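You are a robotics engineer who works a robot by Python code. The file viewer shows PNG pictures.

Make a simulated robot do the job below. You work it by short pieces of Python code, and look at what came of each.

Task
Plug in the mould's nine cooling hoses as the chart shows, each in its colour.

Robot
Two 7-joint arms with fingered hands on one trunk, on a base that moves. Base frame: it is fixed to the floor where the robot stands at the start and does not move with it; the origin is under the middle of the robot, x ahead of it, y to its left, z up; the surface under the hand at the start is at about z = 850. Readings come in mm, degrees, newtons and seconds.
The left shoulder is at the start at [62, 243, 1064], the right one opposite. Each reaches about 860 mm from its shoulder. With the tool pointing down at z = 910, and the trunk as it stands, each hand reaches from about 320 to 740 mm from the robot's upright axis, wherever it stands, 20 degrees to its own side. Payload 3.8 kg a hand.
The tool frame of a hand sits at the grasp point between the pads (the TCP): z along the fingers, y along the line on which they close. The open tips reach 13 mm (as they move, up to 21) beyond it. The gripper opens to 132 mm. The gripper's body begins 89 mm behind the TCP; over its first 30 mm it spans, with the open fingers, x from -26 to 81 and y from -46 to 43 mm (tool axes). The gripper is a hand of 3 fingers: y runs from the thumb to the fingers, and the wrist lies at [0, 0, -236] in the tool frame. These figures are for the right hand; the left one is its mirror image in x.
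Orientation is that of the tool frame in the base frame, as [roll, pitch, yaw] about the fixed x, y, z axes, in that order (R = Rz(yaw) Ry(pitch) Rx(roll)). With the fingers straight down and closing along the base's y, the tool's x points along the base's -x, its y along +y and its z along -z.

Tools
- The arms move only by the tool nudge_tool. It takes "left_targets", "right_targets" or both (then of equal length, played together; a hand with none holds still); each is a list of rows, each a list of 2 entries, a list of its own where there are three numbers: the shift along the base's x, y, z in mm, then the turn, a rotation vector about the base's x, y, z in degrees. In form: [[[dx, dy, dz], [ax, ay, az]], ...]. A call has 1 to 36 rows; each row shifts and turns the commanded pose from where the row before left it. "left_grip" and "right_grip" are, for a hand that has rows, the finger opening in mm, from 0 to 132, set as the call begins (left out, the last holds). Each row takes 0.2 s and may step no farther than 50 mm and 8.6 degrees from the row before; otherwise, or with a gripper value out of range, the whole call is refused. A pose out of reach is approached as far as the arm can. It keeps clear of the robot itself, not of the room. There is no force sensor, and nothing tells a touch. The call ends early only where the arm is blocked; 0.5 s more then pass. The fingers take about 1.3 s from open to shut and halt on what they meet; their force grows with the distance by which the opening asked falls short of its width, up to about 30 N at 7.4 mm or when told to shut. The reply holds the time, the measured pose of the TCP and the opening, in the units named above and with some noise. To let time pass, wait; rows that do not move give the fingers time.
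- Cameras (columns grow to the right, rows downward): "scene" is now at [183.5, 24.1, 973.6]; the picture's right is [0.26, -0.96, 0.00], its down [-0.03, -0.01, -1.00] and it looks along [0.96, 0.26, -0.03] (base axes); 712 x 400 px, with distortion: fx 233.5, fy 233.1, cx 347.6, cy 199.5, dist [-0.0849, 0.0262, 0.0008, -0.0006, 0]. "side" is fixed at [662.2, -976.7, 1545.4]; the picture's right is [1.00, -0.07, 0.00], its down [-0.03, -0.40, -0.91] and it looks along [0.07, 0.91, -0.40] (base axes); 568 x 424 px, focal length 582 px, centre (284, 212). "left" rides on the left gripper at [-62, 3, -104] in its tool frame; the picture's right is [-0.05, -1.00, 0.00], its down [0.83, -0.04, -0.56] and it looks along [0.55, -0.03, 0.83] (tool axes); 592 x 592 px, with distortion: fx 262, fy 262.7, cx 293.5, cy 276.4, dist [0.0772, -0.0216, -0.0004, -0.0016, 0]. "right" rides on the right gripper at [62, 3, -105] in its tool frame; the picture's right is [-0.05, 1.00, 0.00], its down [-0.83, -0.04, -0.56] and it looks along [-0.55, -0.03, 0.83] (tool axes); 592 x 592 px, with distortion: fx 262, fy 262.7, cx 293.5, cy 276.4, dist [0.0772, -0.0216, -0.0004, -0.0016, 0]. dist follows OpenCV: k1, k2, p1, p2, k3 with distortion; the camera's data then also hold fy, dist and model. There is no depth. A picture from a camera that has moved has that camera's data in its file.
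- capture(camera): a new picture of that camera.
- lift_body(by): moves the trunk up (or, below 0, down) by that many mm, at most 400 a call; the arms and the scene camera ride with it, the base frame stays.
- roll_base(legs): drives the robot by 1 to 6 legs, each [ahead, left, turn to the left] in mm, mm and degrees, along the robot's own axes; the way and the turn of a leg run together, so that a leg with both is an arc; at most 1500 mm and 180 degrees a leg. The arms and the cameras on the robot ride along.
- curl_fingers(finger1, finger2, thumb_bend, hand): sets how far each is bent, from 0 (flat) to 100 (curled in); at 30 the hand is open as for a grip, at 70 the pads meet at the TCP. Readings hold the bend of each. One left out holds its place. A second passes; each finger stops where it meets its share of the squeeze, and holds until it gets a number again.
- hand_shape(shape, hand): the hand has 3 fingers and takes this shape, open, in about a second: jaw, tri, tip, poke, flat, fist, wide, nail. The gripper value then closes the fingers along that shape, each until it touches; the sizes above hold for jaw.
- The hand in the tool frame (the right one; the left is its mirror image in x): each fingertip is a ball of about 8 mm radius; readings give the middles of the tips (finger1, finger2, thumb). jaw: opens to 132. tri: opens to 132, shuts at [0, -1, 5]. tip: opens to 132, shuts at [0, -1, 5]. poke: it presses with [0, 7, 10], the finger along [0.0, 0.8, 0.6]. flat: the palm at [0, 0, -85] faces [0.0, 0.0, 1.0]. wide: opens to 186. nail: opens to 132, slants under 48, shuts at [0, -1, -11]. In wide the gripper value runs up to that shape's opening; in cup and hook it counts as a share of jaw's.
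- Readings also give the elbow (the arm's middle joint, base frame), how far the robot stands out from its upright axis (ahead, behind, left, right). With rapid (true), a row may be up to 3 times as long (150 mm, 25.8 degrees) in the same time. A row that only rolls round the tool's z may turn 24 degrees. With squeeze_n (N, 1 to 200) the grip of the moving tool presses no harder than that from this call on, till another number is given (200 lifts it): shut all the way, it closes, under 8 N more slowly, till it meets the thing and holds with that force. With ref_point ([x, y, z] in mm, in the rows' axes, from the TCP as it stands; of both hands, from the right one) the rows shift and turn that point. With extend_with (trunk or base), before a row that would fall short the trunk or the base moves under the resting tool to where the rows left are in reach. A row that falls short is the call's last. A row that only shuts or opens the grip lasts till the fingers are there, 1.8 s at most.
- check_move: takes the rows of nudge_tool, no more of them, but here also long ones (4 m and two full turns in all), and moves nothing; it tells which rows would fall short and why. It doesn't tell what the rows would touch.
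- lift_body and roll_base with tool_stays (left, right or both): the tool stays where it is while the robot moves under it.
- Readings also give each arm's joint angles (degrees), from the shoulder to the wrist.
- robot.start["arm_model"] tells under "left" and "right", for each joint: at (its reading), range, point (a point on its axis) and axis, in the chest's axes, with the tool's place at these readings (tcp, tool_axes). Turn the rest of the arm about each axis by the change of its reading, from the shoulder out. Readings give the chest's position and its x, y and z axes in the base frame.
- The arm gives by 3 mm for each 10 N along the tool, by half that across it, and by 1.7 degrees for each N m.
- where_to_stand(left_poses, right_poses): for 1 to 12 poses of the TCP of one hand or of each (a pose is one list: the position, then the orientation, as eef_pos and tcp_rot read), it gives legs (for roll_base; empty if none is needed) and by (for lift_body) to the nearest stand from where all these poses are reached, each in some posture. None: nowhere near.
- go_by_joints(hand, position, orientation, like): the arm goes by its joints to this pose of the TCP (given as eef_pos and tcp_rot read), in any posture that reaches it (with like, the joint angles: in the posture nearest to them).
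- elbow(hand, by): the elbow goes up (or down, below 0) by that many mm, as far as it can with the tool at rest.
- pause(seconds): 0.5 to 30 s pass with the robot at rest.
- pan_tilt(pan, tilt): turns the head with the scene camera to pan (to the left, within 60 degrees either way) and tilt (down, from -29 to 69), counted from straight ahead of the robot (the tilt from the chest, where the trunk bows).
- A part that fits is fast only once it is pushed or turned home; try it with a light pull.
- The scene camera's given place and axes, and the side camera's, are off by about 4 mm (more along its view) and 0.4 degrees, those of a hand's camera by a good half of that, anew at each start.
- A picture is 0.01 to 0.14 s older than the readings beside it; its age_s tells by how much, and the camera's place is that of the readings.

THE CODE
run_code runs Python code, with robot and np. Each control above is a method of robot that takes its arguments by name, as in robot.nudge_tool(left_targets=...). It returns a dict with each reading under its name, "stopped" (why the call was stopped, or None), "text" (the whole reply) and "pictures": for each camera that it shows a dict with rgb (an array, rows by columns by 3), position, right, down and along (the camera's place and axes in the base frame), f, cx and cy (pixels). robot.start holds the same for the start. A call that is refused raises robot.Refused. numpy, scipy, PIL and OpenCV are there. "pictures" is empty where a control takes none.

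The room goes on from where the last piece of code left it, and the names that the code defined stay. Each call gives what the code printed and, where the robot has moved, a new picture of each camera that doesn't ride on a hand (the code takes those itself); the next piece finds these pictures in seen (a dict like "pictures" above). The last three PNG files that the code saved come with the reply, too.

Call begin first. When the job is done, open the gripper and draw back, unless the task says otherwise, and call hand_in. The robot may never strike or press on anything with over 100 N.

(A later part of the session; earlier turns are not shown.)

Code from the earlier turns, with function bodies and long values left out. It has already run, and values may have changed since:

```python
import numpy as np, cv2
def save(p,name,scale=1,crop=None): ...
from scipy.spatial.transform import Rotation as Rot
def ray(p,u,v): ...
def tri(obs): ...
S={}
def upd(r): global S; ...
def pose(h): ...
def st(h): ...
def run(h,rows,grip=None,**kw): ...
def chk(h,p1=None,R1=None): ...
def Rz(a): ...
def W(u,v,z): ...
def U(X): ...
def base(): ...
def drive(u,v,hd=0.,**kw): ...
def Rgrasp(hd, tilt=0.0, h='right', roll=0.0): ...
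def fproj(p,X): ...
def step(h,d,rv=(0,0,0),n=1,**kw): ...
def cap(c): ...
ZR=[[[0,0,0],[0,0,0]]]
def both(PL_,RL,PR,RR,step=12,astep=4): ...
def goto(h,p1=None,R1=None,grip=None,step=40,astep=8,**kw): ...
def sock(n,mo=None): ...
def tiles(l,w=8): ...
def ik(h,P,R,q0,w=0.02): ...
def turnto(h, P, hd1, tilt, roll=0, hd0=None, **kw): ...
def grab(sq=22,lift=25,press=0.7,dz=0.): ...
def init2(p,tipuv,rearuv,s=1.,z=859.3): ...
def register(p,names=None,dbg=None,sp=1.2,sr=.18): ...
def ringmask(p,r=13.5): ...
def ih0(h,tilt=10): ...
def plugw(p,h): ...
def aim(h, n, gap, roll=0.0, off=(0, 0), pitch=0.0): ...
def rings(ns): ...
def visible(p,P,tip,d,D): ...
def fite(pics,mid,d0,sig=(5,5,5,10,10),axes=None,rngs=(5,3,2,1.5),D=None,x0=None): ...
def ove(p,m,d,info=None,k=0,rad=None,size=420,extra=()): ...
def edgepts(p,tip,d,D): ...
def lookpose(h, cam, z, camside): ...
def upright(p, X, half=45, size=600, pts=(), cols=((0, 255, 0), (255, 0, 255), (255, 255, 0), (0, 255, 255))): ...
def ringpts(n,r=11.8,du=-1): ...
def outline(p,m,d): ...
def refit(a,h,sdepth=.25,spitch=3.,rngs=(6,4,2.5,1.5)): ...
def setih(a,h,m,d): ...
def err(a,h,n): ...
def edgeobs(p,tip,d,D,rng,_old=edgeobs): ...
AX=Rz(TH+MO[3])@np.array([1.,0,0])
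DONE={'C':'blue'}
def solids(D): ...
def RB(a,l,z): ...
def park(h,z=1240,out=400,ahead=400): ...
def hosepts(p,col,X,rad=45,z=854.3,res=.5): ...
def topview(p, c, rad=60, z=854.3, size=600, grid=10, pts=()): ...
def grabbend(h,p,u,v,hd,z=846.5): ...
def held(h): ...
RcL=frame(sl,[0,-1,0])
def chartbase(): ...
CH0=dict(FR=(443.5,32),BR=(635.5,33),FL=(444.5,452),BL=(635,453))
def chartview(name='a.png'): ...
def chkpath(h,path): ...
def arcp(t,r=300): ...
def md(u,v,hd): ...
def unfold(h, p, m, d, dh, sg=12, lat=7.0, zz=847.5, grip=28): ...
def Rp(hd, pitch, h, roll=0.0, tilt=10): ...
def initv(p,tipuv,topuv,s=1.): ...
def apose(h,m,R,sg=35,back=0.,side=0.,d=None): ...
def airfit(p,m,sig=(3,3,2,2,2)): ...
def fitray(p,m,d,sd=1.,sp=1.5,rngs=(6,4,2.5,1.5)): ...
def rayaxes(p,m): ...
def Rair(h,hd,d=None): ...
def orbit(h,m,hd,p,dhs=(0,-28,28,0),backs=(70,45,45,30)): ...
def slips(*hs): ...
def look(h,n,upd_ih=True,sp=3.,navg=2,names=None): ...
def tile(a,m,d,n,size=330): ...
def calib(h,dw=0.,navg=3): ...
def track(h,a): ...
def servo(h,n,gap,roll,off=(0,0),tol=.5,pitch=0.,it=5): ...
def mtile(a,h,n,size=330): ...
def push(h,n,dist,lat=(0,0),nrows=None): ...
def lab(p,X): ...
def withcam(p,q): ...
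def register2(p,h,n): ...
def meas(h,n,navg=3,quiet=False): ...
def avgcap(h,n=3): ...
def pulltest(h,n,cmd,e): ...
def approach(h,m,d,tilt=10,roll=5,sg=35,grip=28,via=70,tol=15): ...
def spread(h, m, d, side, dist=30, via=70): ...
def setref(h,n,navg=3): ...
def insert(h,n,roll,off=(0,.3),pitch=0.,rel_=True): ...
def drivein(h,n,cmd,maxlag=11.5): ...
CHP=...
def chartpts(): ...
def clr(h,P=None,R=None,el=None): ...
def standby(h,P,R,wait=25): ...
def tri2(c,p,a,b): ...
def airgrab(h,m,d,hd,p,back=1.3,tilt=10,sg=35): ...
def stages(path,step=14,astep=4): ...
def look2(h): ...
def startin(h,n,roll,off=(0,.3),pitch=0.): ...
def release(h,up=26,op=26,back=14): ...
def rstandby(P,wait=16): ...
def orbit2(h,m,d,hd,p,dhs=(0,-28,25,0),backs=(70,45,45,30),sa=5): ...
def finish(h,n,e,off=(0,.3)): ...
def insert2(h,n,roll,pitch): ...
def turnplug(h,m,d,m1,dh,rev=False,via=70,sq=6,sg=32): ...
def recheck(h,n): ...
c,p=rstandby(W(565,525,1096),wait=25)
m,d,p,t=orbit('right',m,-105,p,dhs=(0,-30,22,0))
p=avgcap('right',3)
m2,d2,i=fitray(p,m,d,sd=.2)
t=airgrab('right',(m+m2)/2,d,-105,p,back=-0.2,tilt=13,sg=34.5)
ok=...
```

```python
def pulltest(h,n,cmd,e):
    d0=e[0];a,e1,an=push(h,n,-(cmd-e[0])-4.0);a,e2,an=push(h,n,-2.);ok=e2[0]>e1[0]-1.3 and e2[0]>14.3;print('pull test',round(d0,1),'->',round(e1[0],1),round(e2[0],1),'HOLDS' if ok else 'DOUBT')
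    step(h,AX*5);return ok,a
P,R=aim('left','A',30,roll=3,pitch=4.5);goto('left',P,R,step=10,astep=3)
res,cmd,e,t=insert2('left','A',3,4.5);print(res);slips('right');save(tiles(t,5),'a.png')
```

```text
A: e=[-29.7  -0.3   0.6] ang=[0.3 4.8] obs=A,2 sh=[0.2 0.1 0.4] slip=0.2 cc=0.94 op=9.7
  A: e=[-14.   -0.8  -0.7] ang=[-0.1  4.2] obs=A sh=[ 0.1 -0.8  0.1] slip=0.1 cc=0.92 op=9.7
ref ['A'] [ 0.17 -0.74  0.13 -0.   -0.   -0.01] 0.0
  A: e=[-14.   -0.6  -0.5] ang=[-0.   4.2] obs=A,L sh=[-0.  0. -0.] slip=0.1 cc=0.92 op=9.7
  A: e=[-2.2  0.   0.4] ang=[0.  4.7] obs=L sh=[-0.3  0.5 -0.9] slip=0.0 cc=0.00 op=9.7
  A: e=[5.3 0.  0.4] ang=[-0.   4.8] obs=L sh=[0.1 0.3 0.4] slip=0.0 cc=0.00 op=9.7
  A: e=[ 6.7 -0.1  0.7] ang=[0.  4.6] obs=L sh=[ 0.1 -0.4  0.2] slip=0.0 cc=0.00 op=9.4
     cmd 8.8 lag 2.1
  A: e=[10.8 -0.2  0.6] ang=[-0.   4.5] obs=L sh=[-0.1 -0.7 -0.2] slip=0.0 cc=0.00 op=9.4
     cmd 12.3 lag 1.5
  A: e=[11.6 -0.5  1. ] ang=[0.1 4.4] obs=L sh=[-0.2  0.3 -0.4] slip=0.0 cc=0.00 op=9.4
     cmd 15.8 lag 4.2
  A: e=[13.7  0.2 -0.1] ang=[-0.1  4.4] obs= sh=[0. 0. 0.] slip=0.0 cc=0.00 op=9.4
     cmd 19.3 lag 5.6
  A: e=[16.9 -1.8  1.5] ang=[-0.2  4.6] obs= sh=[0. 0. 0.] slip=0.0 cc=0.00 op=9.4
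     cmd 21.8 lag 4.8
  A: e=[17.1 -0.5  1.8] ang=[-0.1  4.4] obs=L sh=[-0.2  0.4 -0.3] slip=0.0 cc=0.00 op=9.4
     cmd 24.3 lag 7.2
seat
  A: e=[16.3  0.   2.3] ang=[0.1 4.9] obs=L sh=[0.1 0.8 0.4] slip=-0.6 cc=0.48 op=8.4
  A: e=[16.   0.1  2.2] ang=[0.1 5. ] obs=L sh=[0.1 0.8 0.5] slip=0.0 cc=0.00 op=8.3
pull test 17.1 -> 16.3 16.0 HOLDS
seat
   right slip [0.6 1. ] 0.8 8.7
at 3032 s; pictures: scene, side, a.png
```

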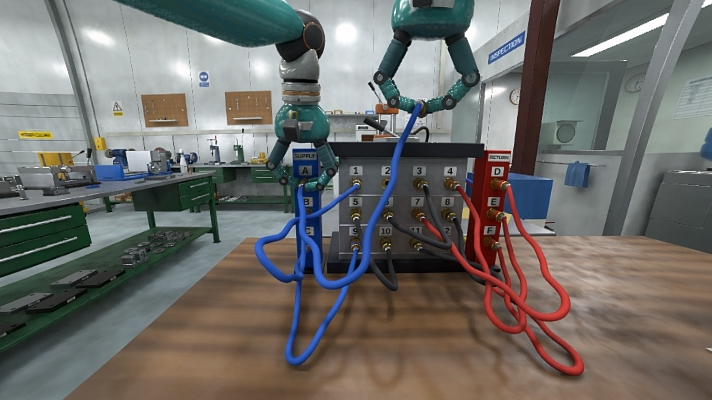

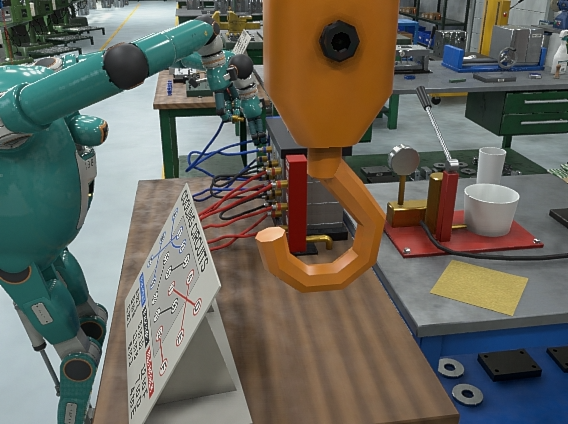

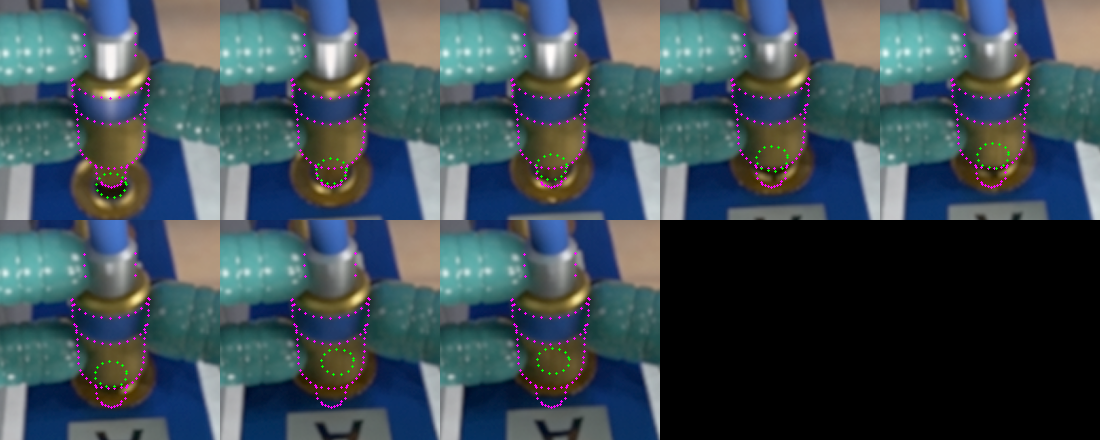

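```python
DONE['A']='blue';release('left');goto('left',W(570,790,1240),Rp(0,0,'left',-5),step=30,grip=30)
goto('right',W(700,486,1085),Rp(-3,0,'right',0,15),step=15,astep=4);slips('right')
calib('right',1.6);P,R=aim('right','2',33,roll=0,pitch=2.);goto('right',P,R,step=15,astep=4);tt=calib('right',0.);a,e,an=meas('right','2');st('right')
save(np.hstack([cv2.resize(tt,(592,592)),a['rgb']]),'a.png')
```

```text
right slip [0.8 0.9] 0.84 8.6
calib right mid [-5.4 -1.3 -7.8] pitch 16.6 yaw -3.8 0.32 0.38 {'t': 9, 'n': 3, 'sh': 11, 'b': 1, 'r0': 10, 'r1': 7}
calib right mid [-5.4 -1.2 -7.7] pitch 16.5 yaw -3.4 0.39 0.36 {'t': 9, 'n': 4, 'sh': 10, 'b': 2, 'r0': 10, 'r1': 8}
  2: e=[-33.4   0.4   0.7] ang=[0.5 2.4] obs=2 sh=[ 0.2 -0.9  0.3] slip=-0.0 cc=1.00 op=8.6
right t 3046.2 [ 684.   548.8 1026.6] [-178.7   18.9 -170.7] open 8.6 J [102.6  41.8 -84.2  81.3  86.8 -75.3 -32. ] elb [ 449.3  286.3 1270.5]
at 3046 s; pictures: scene, side, a.png
```

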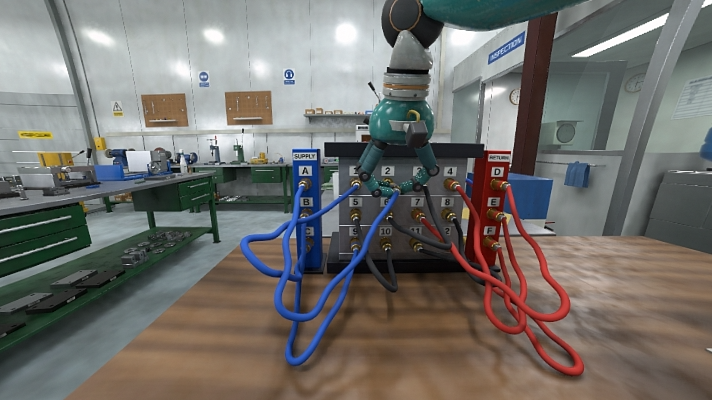

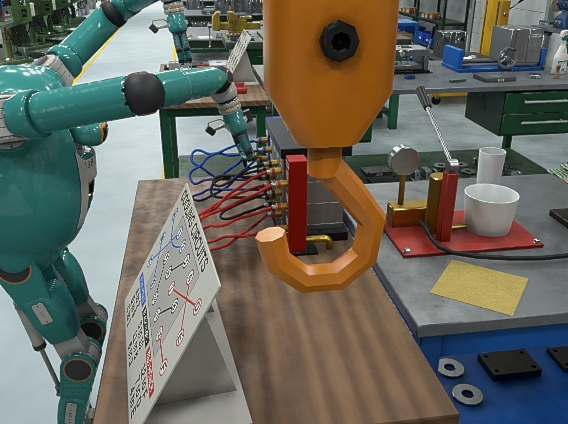

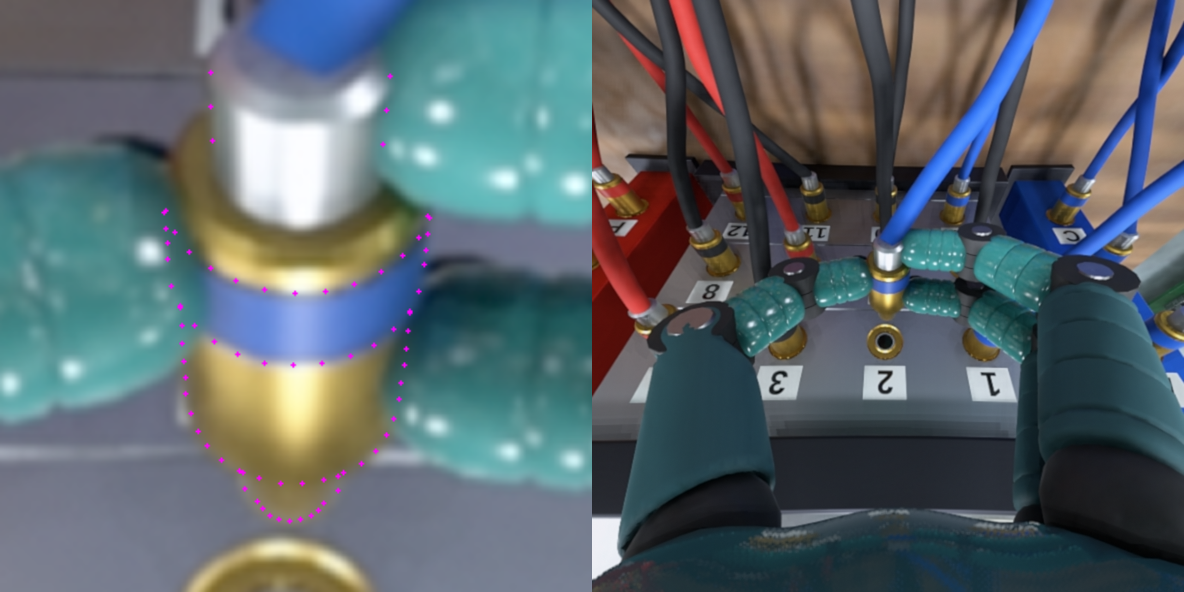

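```python
res,cmd,e,t=insert2('right','2',2,2.);print(res);save(tiles(t,5),'a.png')
```

```text
2: e=[-33.4   0.4   0.8] ang=[0.5 2.4] obs=2 sh=[ 0.2 -0.9  0.3] slip=0.0 cc=1.00 op=8.6
  2: e=[-12.3   0.1  -0.2] ang=[-0.1  1.9] obs=2 sh=[ 0.1 -0.2  0.1] slip=0.0 cc=0.00 op=8.6
ref ['2'] [ 0.06 -0.13  0.09 -0.   -0.   -0.  ] 0.0
  2: e=[-12.3   0.1  -0.2] ang=[-0.1  1.9] obs=2,L sh=[ 0.  0. -0.] slip=0.0 cc=0.00 op=8.6
  2: e=[-2.4 -0.3 -0.2] ang=[0.1 1.9] obs= sh=[0. 0. 0.] slip=0.0 cc=0.00 op=8.6
no rings
lined up by kinematics
  2: e=[ 2.7 -0.4  0.5] ang=[-0.   1.9] obs=L sh=[-0.1  0.  -0.4] slip=-1.2 cc=0.41 op=8.6
  2: e=[3.5 1.4 0.6] ang=[0.  1.9] obs= sh=[0. 0. 0.] slip=-1.4 cc=0.42 op=8.3
     cmd 7.6 lag 4.1
  2: e=[ 7.5 -0.6 -0.8] ang=[-0.1  1.8] obs= sh=[0. 0. 0.] slip=0.0 cc=0.00 op=8.4
     cmd 11.1 lag 3.6
  2: e=[ 9.7 -0.2  0.7] ang=[0.2 1.9] obs=L sh=[ 0.1 -0.2  0.4] slip=0.0 cc=0.00 op=8.4
     cmd 14.6 lag 4.8
  2: e=[10.7 -0.1  0.7] ang=[0.1 1.8] obs=L sh=[0.1 0.2 0.2] slip=0.0 cc=0.00 op=8.4
     cmd 18.1 lag 7.4
  2: e=[11.8 -0.1  0.7] ang=[0.  1.8] obs=L sh=[ 0.2 -0.5  0.3] slip=0.0 cc=0.00 op=8.7
     cmd 20.6 lag 8.8
  2: e=[16.4  0.4 -0.3] ang=[0.1 1.8] obs= sh=[0. 0. 0.] slip=0.0 cc=0.00 op=8.7
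     cmd 23.1 lag 6.6
  2: e=[16.8  0.5 -0.2] ang=[0.2 1.6] obs= sh=[0. 0. 0.] slip=0.0 cc=0.00 op=8.8
     cmd 25.6 lag 8.8
seat
  2: e=[14.7  1.4  1.2] ang=[0.1 2.1] obs= sh=[0. 0. 0.] slip=-0.4 cc=0.44 op=7.6
  2: e=[15.3 -0.6  1. ] ang=[-0.   2.3] obs=L sh=[0.1 0.3 0.4] slip=0.0 cc=0.00 op=7.2
pull test 16.8 -> 14.7 15.3 HOLDS
seat
at 3071 s; pictures: scene, side, a.png
```

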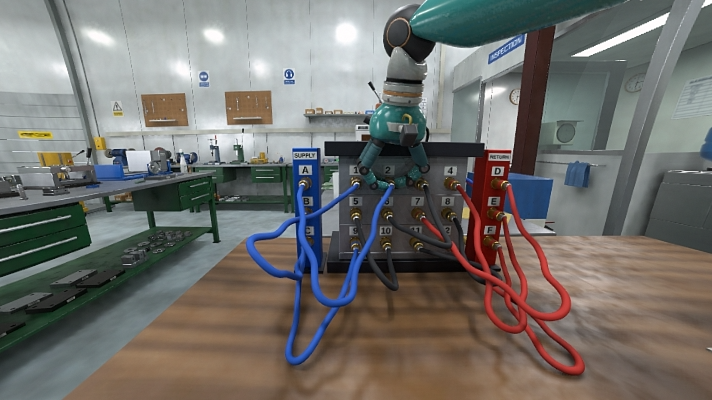

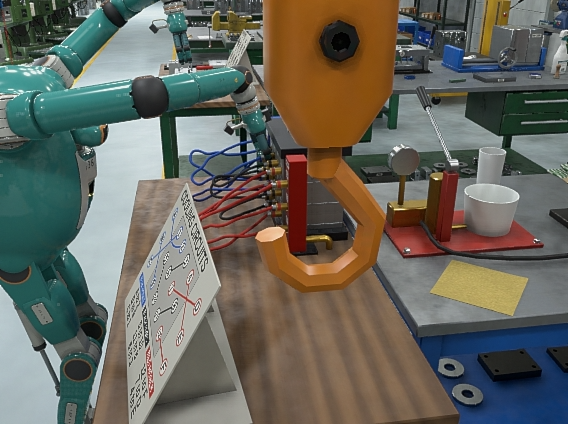

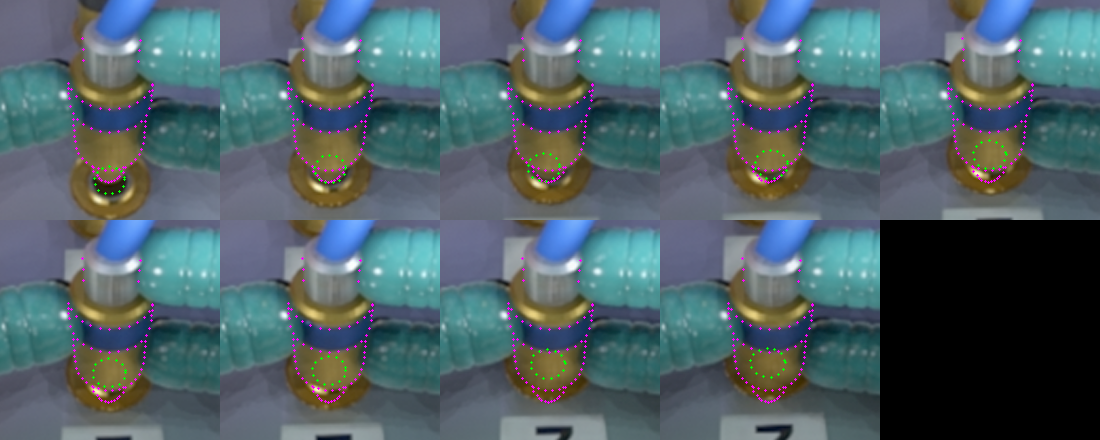

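```python
DONE['2']='blue';release('right',op=23);step('right',[0,0,90],n=3)
both(RB(380,330,1300),Rgrasp(0,30,'left'),RB(350,-350,1330),Rgrasp(0,30,'right'),step=35,astep=7)
drive(100,470,0);upd(robot.pan_tilt(pan=0,tilt=18));c=cap('scene');save(cv2.resize(c['rgb'][110:370,170:550],(1330,910),interpolation=cv2.INTER_CUBIC),'a.png')
drive(140,120,0);drive(152,140,-55);upd(robot.pan_tilt(pan=55,tilt=20))
goto('left',W(780,130,1200),Rgrasp(30,15,'left'),step=30,grip=40);print(clr('left'))
R=Rgrasp(90,35,'left');P=W(782,190,1010);q,e,el=ik('left',P,R,[90,90,-80,90,100,-100,70]);print(q.round(0),e,U(el).round(0),clr('left',P,R,el),chk('left',P,R)['text'][:100])
```

```text
base (array([106.35, 467.36]), -0.40000000000000036) [394.0, 280.0, 594.0, 590.0]
base (array([131.45, 120.94]), -0.40000000000000036) [393.0, 280.0, 592.0, 592.0]
base (array([154.51, 140.21]), -55.400000000000006) [393.0, 280.0, 594.0, 590.0]
{'fore': 260, 'hand': 190, 'cam': 199}
[  85.   93.  -87.   95.   93. -110.   73.] 0.0017926142959125964 [ 674.  326. 1267.] {'fore': 169, 'hand': 172, 'cam': 190} every row is in reach
left fingertips at the last pose, as now bent (base frame): [[794.0, 242.0, 10
at 3095 s; pictures: scene, side, a.png
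```

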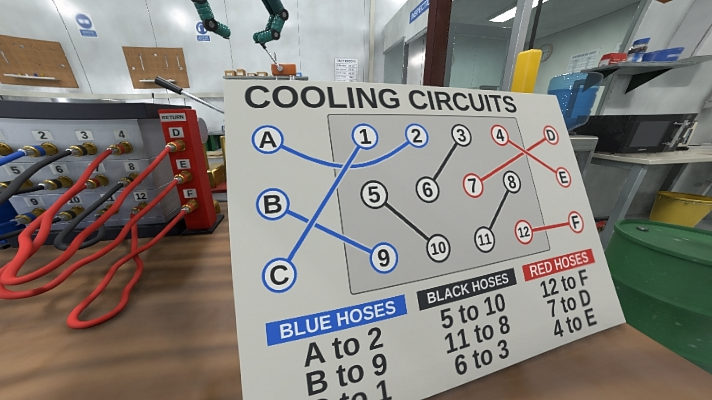

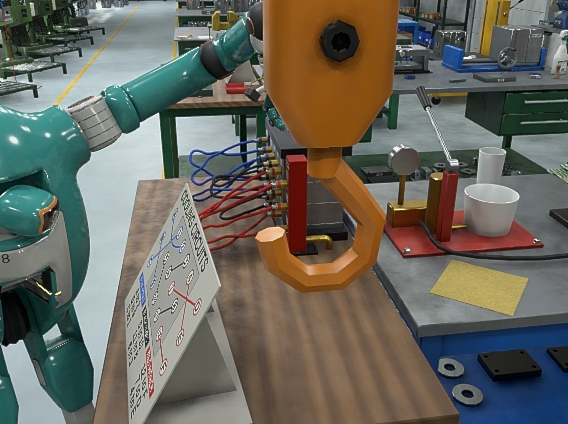

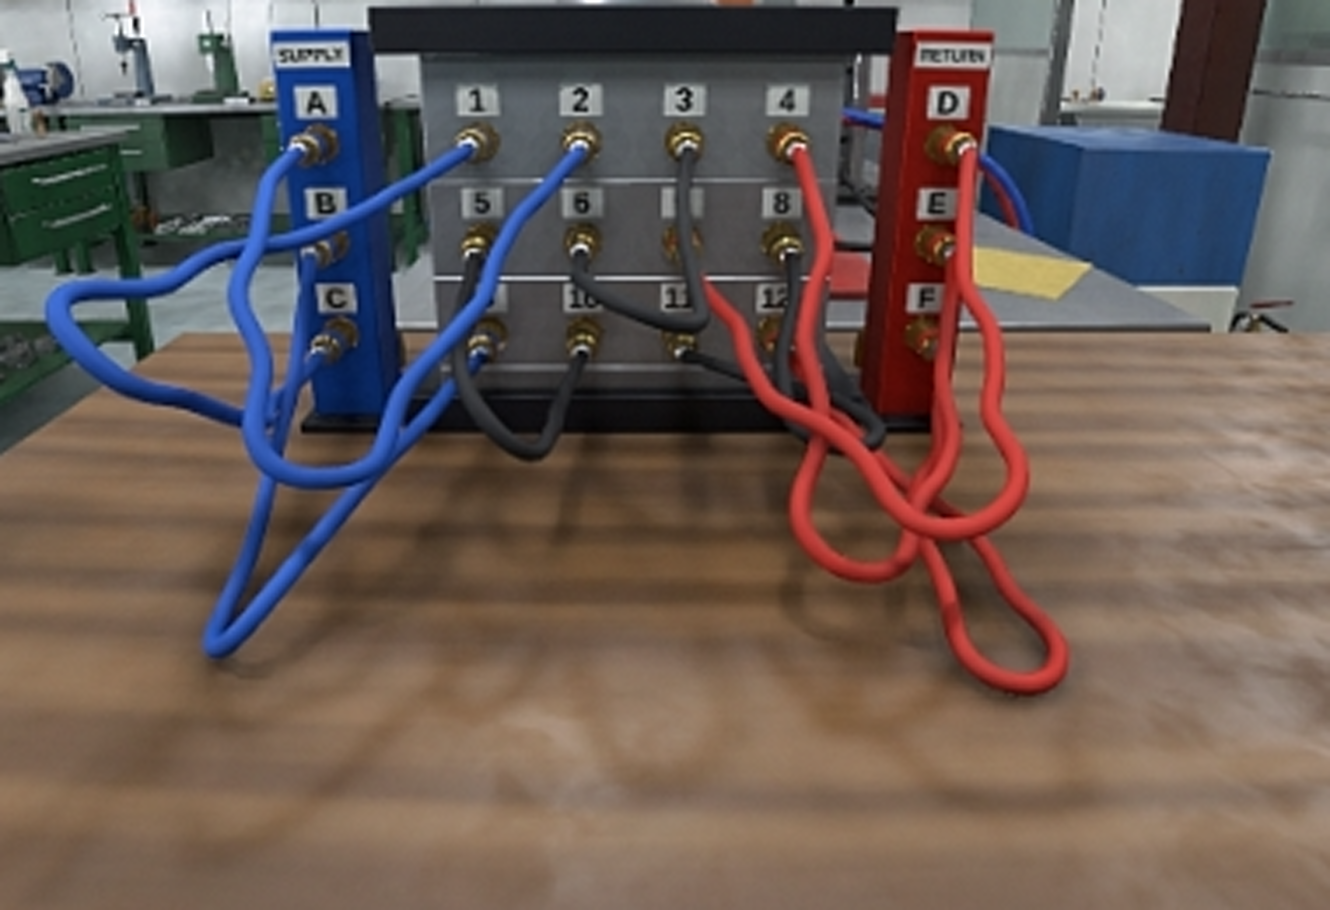

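```python
goto('left',W(782,150,1160),Rgrasp(90,25,'left'),step=25,grip=70);print(clr('left'))
goto('left',W(782,195,985),Rgrasp(90,35,'left'),step=20);print(clr('left'));st('left')
p=avgcap('left',4);print(U(p['position']))
uv=fproj(p,np.array([sock(n) for n in 'DEF']));print(uv.round())
x0,y0=int(uv[:,0].mean())-130,max(0,int(uv[:,1].min())-50);im=np.clip(p['rgb'],0,255).astype(np.uint8)
save(np.hstack([im,cv2.resize(im[y0:y0+260,x0:x0+260],(592,592),interpolation=cv2.INTER_CUBIC)]),'a.png')
```

```text
{'fore': 248, 'hand': 185, 'cam': 227}
{'fore': 165, 'hand': 170, 'cam': 188}
left t 3100.1 [763.9 258.4 985.5] [179.7 -34.7  94.7] open 70.2 J [ 111.6   89.5 -126.    94.9   99.4  -95.6   72.6] elb [ 636.3  358.7 1306.4]
[ 786.91   80.46 1038.85]
[[271. 374.]
 [277. 291.]
 [281. 224.]]
at 3102 s; pictures: scene, side, a.png
```

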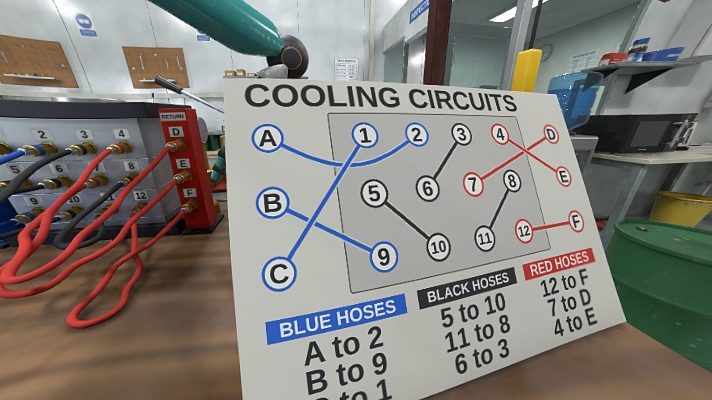

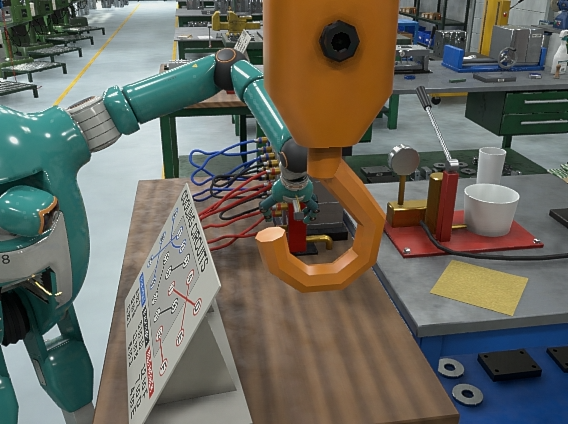

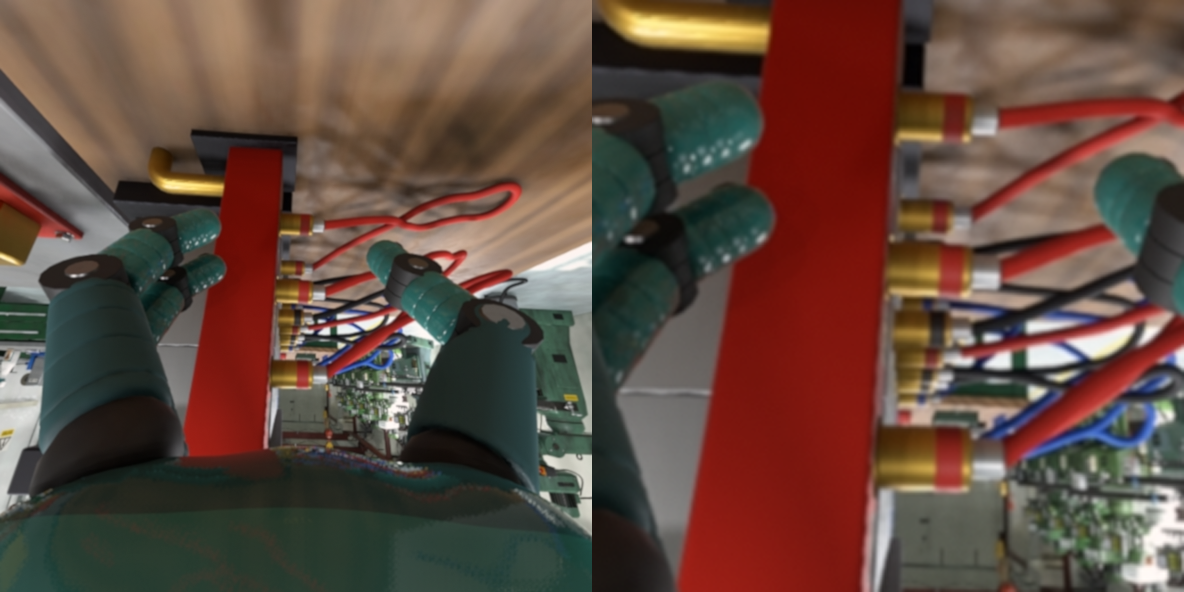

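```python
goto('left',W(782,150,1160),Rgrasp(90,25,'left'),step=25);goto('left',W(740,150,1230),Rgrasp(0,20,'left'),step=30)
goto('left',RB(380,330,1300),Rgrasp(base()[1],30,'left'),step=35,grip=100)
drive(130,230,0);upd(robot.pan_tilt(pan=0,tilt=22))
goto('left',W(620,300,1130),Rgrasp(-90,25,'left'),step=30);print(clr('left'));p=cap('left')
goto('left',W(600,330,1200),Rgrasp(-20,-5,'left'),step=30);q=cap('left')
save(np.hstack([p['rgb'],topview(q,(560,270),200,854,592,40)]),'a.png')
print(RcL.round(3),U(RcL.T).round(2)); print(CH0,CHP)
```

```text
!! SHORT left 5.0 0.7 [139.6, 99.2, -86.3, 113.7, 109.0, -96.1, -45.3]
base (array([131.7 , 230.08]), -0.8000000000000003) [400.0, 280.0, 590.0, 591.0]
!! SHORT left 9.8 0.7 [111.0, 59.4, -84.4, 88.4, 127.3, -72.4, -129.7]
{'fore': 323, 'hand': 155, 'cam': 288}
[[ 0.49 -0.87  0.08]
 [ 0.04 -0.07 -1.  ]
 [ 0.87  0.49  0.  ]] [[ 0.49  0.    0.87]
 [-0.87 -0.    0.49]
 [-0.   -1.    0.  ]]
{'FR': (443.5, 32), 'BR': (635.5, 33), 'FL': (444.5, 452), 'BL': (635, 453)} {'FL': array([403., 100., 850.]), 'FR': array([ 447., -318.,  850.]), 'TL': array([ 553.,  116., 1118.]), 'TR': array([ 597., -302., 1118.]), 'BL': array([593., 120., 850.]), 'BR': array([ 637., -298.,  850.])}
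at 3120 s; pictures: scene, side, a.png
```

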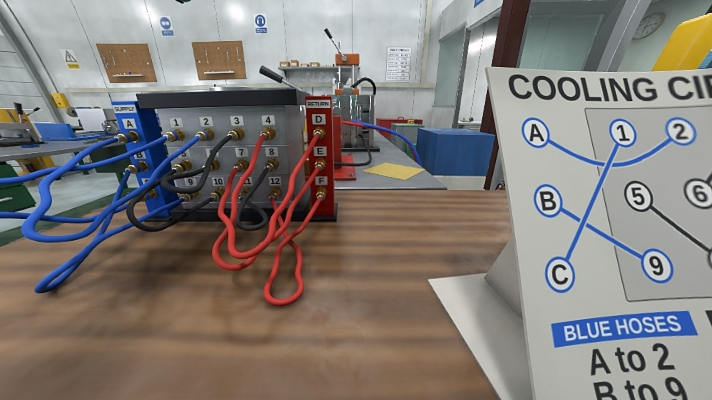

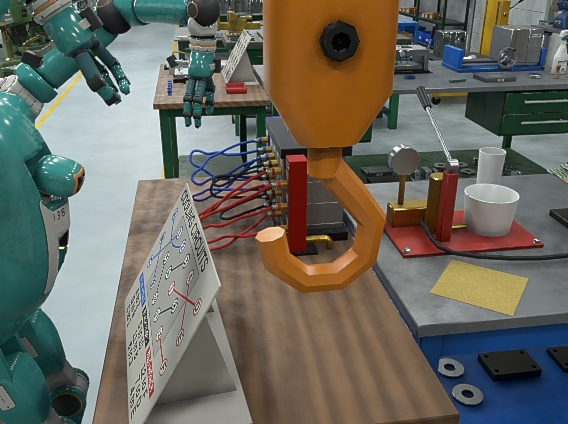

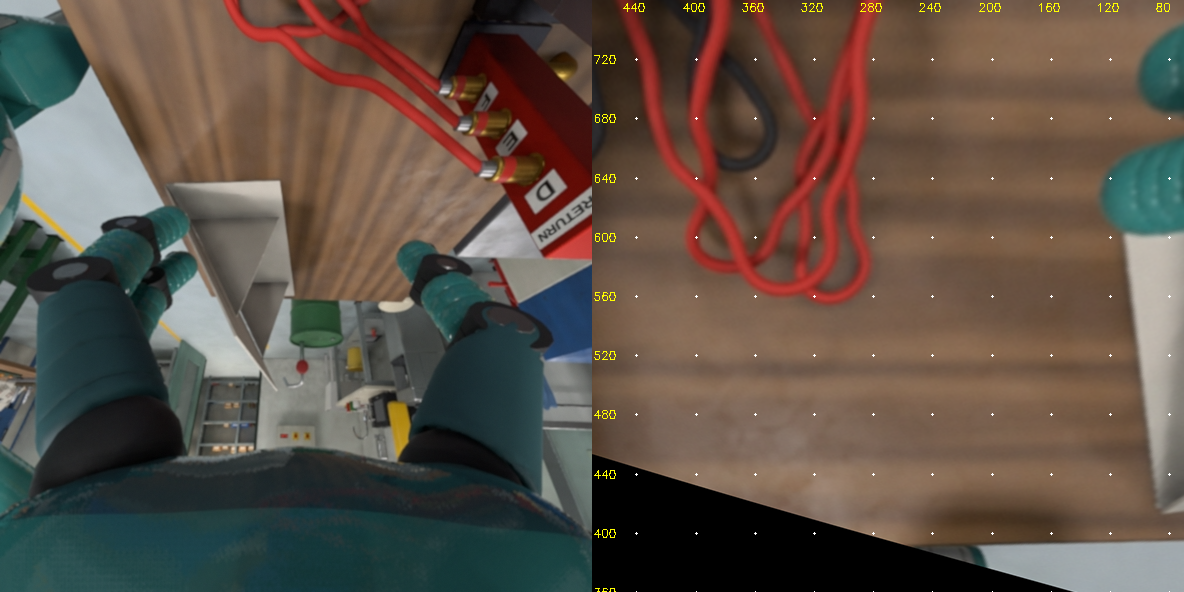

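```python
s0=robot.start['pictures']['side'];s=cap('side');c=cap('scene')
z=lambda p:cv2.resize(p['rgb'][120:424,100:280],(540,912),interpolation=cv2.INTER_CUBIC)
save(np.hstack([z(s0),z(s)]),'a.png');save(cv2.resize(c['rgb'][40:400,400:640],(720,1080),interpolation=cv2.INTER_CUBIC),'b.png')
print(tri([(c,486.5,68),(s,188,184)]),U(tri([(c,486.5,68),(s,188,184)])[0]))
print([k for k in s0 if k!='rgb'],[k for k in s if k!='rgb'])
```

```text
(array([ 549.68,  146.73, 1118.18]), [1.1, 1.1]) [ 559.85  101.2  1118.18]
['position', 'right', 'down', 'along', 'f', 'cx', 'cy', 'age_s'] ['position', 'right', 'down', 'along', 'f', 'cx', 'cy', 'age_s']
at 3120 s; pictures: a.png, b.png
```

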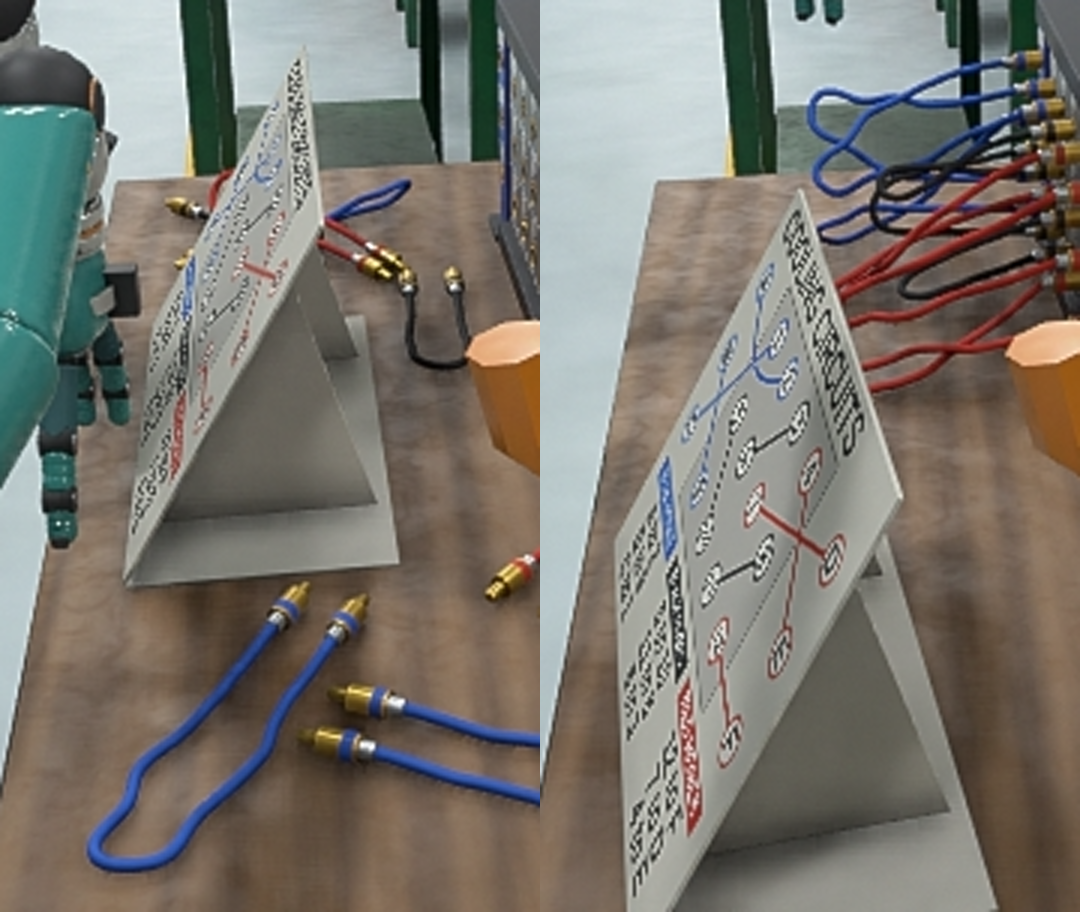

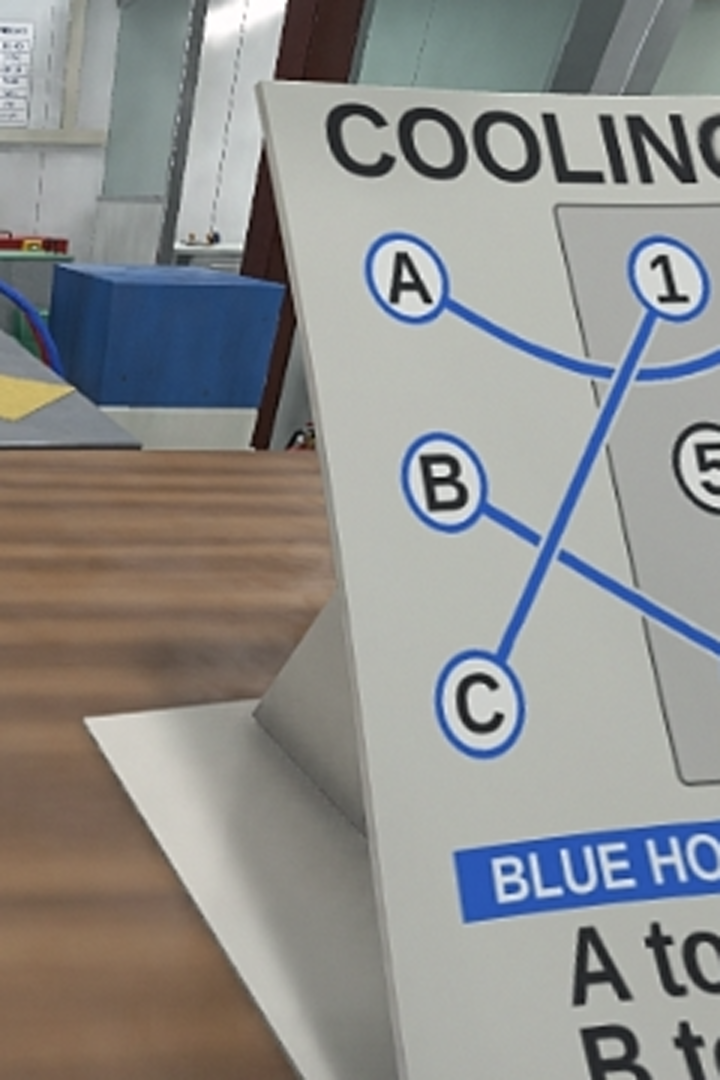

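```python
def onz(p,x,y,z): o,w=ray(p,x,y);return U(o+w*(z-o[2])/w[2]).round(1)
f=lambda x,y:(100+(x+.5)/3-.5,120+(y+.5)/3-.5)
O=dict(TL=onz(s0,*f(304,46),1118),TR=onz(s0,*f(323,228),1118),FR=onz(s0,*f(126,586),850),BR=onz(s0,*f(399,564),851),BL=onz(s0,*f(364,316),851));print(O)
N=dict(TL=onz(s,*f(800-540,189),1118),TR=onz(s,*f(902-540,498),1118),FL=onz(s,*f(615-540,542),851),BL=onz(c,400+85/3,40+718/3,851));print(N)
goto('left',W(520,380,1200),None,step=30);upd(robot.hand_shape(shape='jaw',hand='left'));run('left',ZR,grip=50)
drive(70,170,0);print(clr('right'))
Rc=Rz(6)@RcL;path=[(W(495,300,1100),Rz(6)@Rgrasp(-90,55,'left')),(W(495,200,1019),Rc)]
st('left');print(np.degrees(Rot.from_matrix(pose('left')[1]@Rc.T).magnitude()))
for P in (W(505,75,1019),W(515,250,1019),W(515,420,1019)):
    for q0 in ([60,40,-50,100,100,-40,-90],[60,60,-50,100,60,-40,20],[40,60,-40,100,120,-30,-150]):
        q,e,el=ik('left',P,Rc,q0);print(q.round(0),round(e,1),U(el).round(0))
```

```text
{'TL': array([ 595.7,  450.4, 1118. ]), 'TR': array([ 596.4,   29.2, 1118. ]), 'FR': array([445.1,  43.4, 850. ]), 'BR': array([636.9,  39.8, 851. ]), 'BL': array([636.5, 464.2, 851. ])}
{'TL': array([ 556.5,  106.9, 1118. ]), 'TR': array([ 602.1, -311.8, 1118. ]), 'FL': array([404.7, 105.9, 851. ]), 'BL': array([600. , 106.7, 851. ])}
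!! SHORT left 5.1 0.3 [134.9, 62.8, -101.4, 97.8, 132.1, -92.5, -53.4]
base (array([ 71.27, 173.64]), 0.09999999999999964) [460.0, 280.0, 459.0, 591.0]
{'fore': 438, 'hand': 245, 'cam': 370}
left t 3127.4 [ 431.2  363.9 1195.9] [179.4   4.8 -14.3] open 50.1 J [ 135.    62.8 -101.4   97.8  132.1  -92.5  -53.4] elb [ 243.9  576.7 1417.7]
98.1329861589214
[  39.   28.  -36.  101.  110.  -37. -122.] 0.0 [280. 523. 954.]
[ 65.  46. -75. 102.  18.  19. -11.] 0.0 [ 352.  571. 1091.]
[  47.   37.  -49.  101.  130.  -26. -134.] 0.0 [307. 553. 999.]
[  27.   40.  -16.   99.  125.  -59. -132.] 0.0 [220. 598. 959.]
[ 58.  68. -72. 100.  11.  42.  -2.] 0.0 [ 279.  665. 1130.]
[  33.   52.  -31.   99.  144.  -48. -145.] 0.0 [ 234.  640. 1013.]
[  23.   48.   -1.   83.  136.  -82. -140.] 0.0 [193. 642. 986.]
[ 50.  79. -67.  84.   8.  70.   1.] 0.0 [ 226.  701. 1152.]
[  26.   62.  -21.   83.  156.  -74. -154.] 0.0 [ 194.  682. 1046.]
at 3127 s; pictures: scene, side
```

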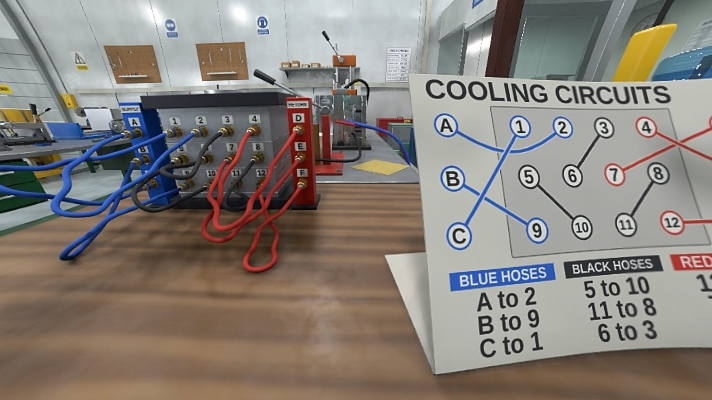

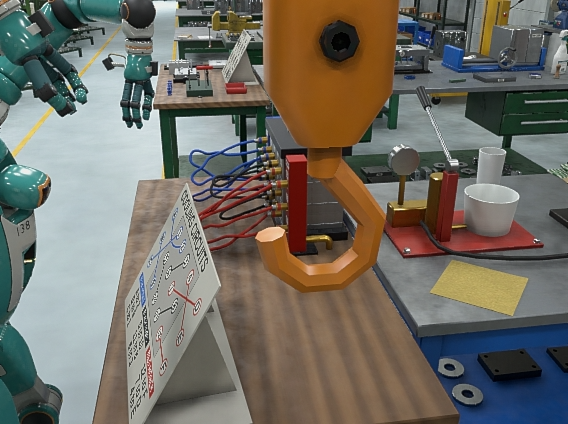

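```python
path=[(W(480,290,1130),Rgrasp(-75,40,'left')),(W(493,200,1019),Rc)];print(chkpath('left',path)[:60])
for P,R in path: goto('left',P,R,step=25,astep=6);st('left')
p=avgcap('left',3);im=np.clip(p['rgb'],0,255).astype(np.uint8).copy()
E=np.array([W(405+(558-405)*k,99+5*k,850+268*k) for k in np.linspace(0,1,25)])
for x,y in fproj(p,E): cv2.circle(im,(int(round(x)),int(round(y))),1,(255,0,255),-1)
c=cap('scene');ic=c['rgb'].copy()
for x,y in fproj(c,E): cv2.circle(ic,(int(round(x)),int(round(y))),1,(255,0,255),-1)
save(im,'a.png');save(cv2.resize(ic[40:400,250:560],(930,1080),interpolation=cv2.INTER_CUBIC),'b.png')
```

```text
every row is in reach
left fingertips at the last pose, as n
!! SHORT left 7.9 1.1 [110.2, 85.5, -87.9, 120.4, 127.7, -48.4, -116.2]
left t 3130.2 [ 451.9  328.  1137.4] [-178.6  -40.3  -71.1] open 50.1 J [ 110.2   85.5  -87.9  120.4  127.7  -48.4 -116.2] elb [ 187.9  683.9 1323.1]
left t 3133.3 [ 474.5  237.9 1019.8] [ 89.5 -60.8  10.3] open 50.1 J [  39.7   54.5  -44.8  105.7  152.3  -35.8 -151.8] elb [ 204.9  659.9 1033.9]
at 3134 s; pictures: scene, side, a.png, b.png
```

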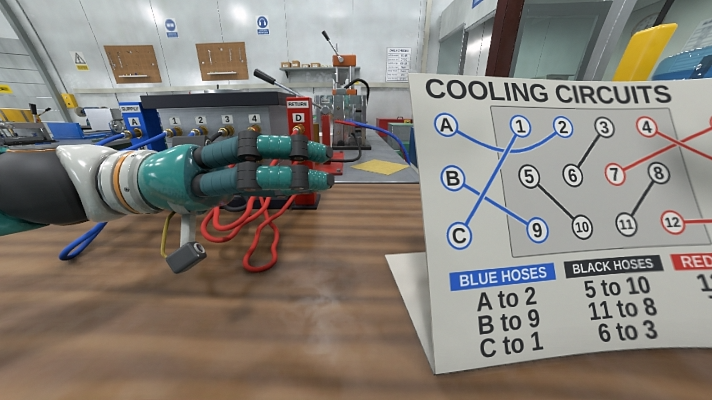

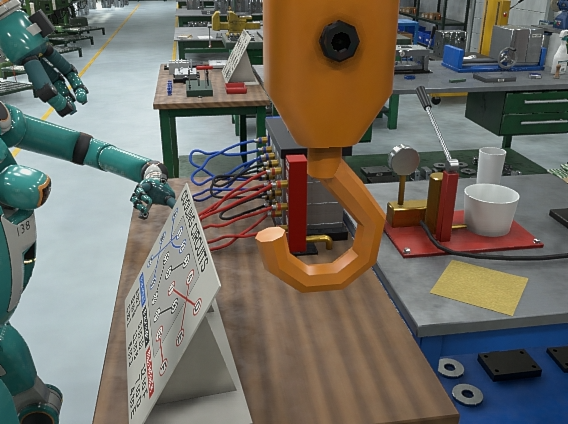

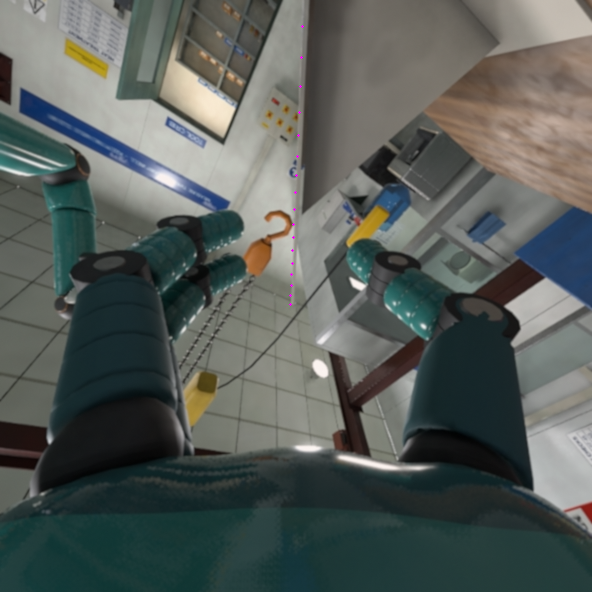

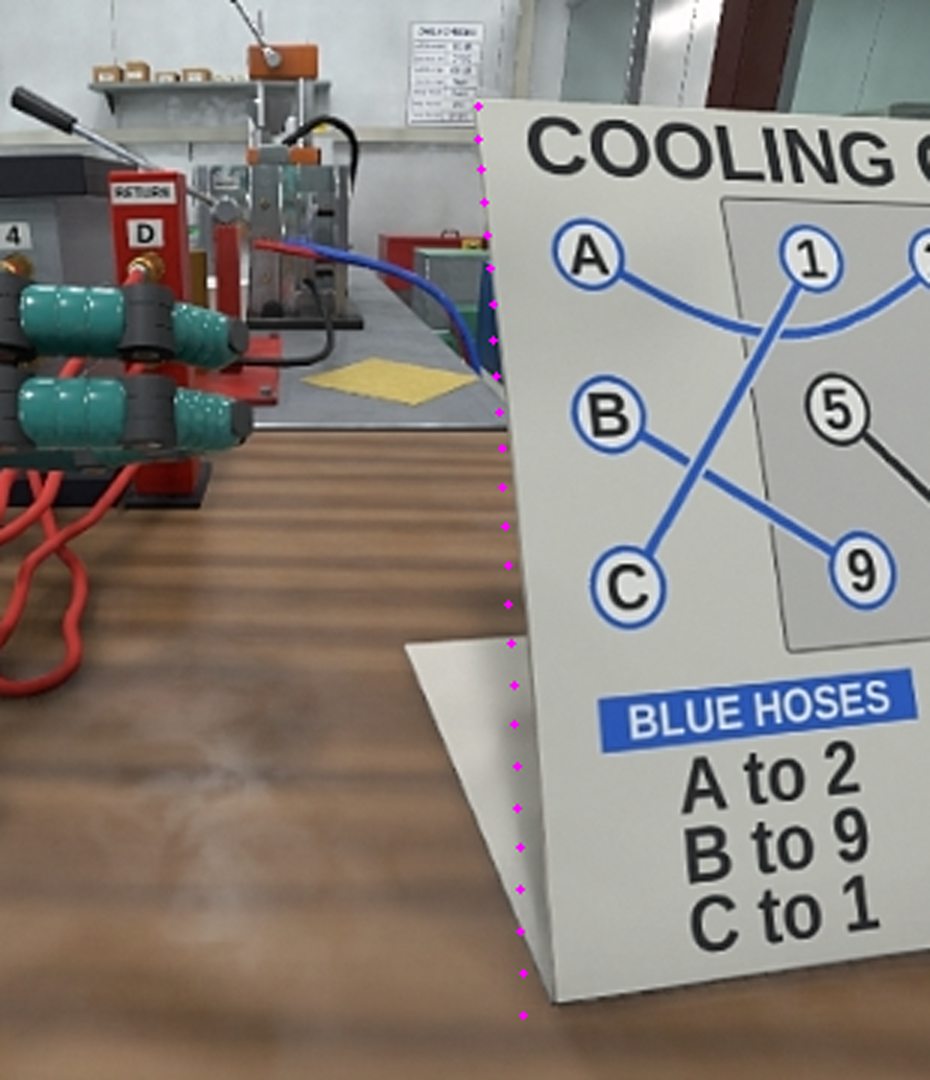

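```python
goto('left',W(506.5,72,1019),Rc,step=12);p0=cap('left')
run('left',ZR,grip=0,squeeze_n=25);upd(robot.pause(seconds=1.5));print(S['left_opening'],S['left_fingertips']);p1=cap('left')
goto('left',W(509,222,1019.5),Rz(4.5)@RcL,step=8);st('left');p2=cap('left')
save(np.hstack([cv2.resize(a['rgb'],(440,440)) for a in (p0,p1,p2)]),'a.png')
```

```text
0.1 [[-11.9, 4.8, 5.8], [12.6, 4.7, 5.5], [-0.2, -7.9, 2.9]]
left t 3146.0 [ 488.9  262.5 1018.8] [ 90.1 -60.4   9.6] open 0.1 J [  33.7   48.   -31.3  100.7  138.3  -46.7 -140.6] elb [189.9 640.5 999. ]
at 3146 s; pictures: scene, side, a.png
```

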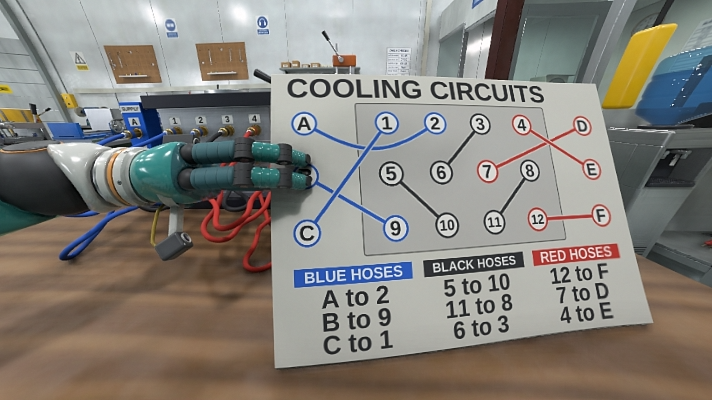

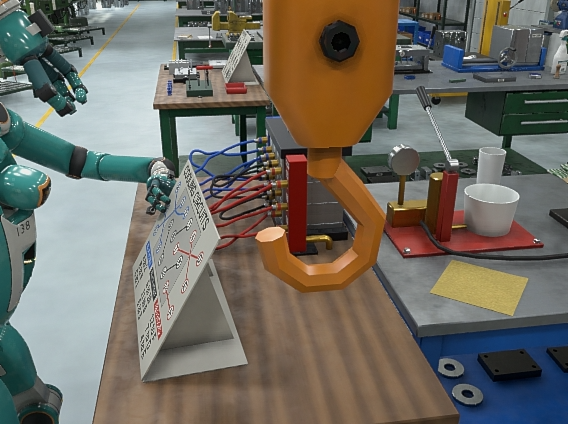

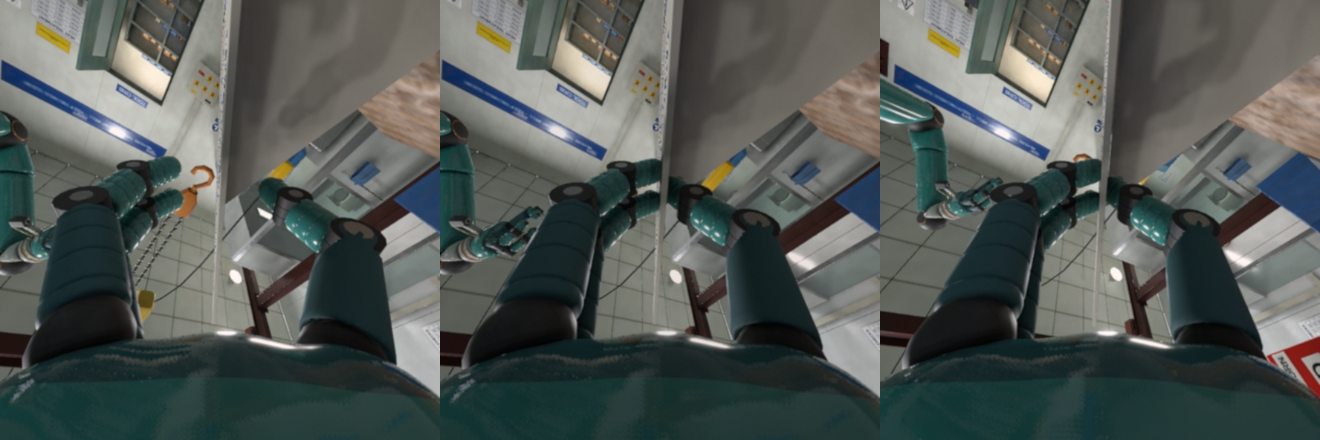

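```python
goto('left',W(511,322,1019.5),Rz(3.5)@RcL,step=6);st('left');s=cap('side')
save(cv2.resize(s['rgb'][120:380,110:320],(840,1040),interpolation=cv2.INTER_CUBIC),'a.png')
```

```text
left t 3149.7 [ 483.1  362.9 1018.4] [ 90.6 -60.8   7.5] open 0.1 J [  26.8   49.2  -16.    92.8  138.7  -66.4 -141.4] elb [158.3 655.9 992.5]
at 3150 s; pictures: scene, side, a.png
```

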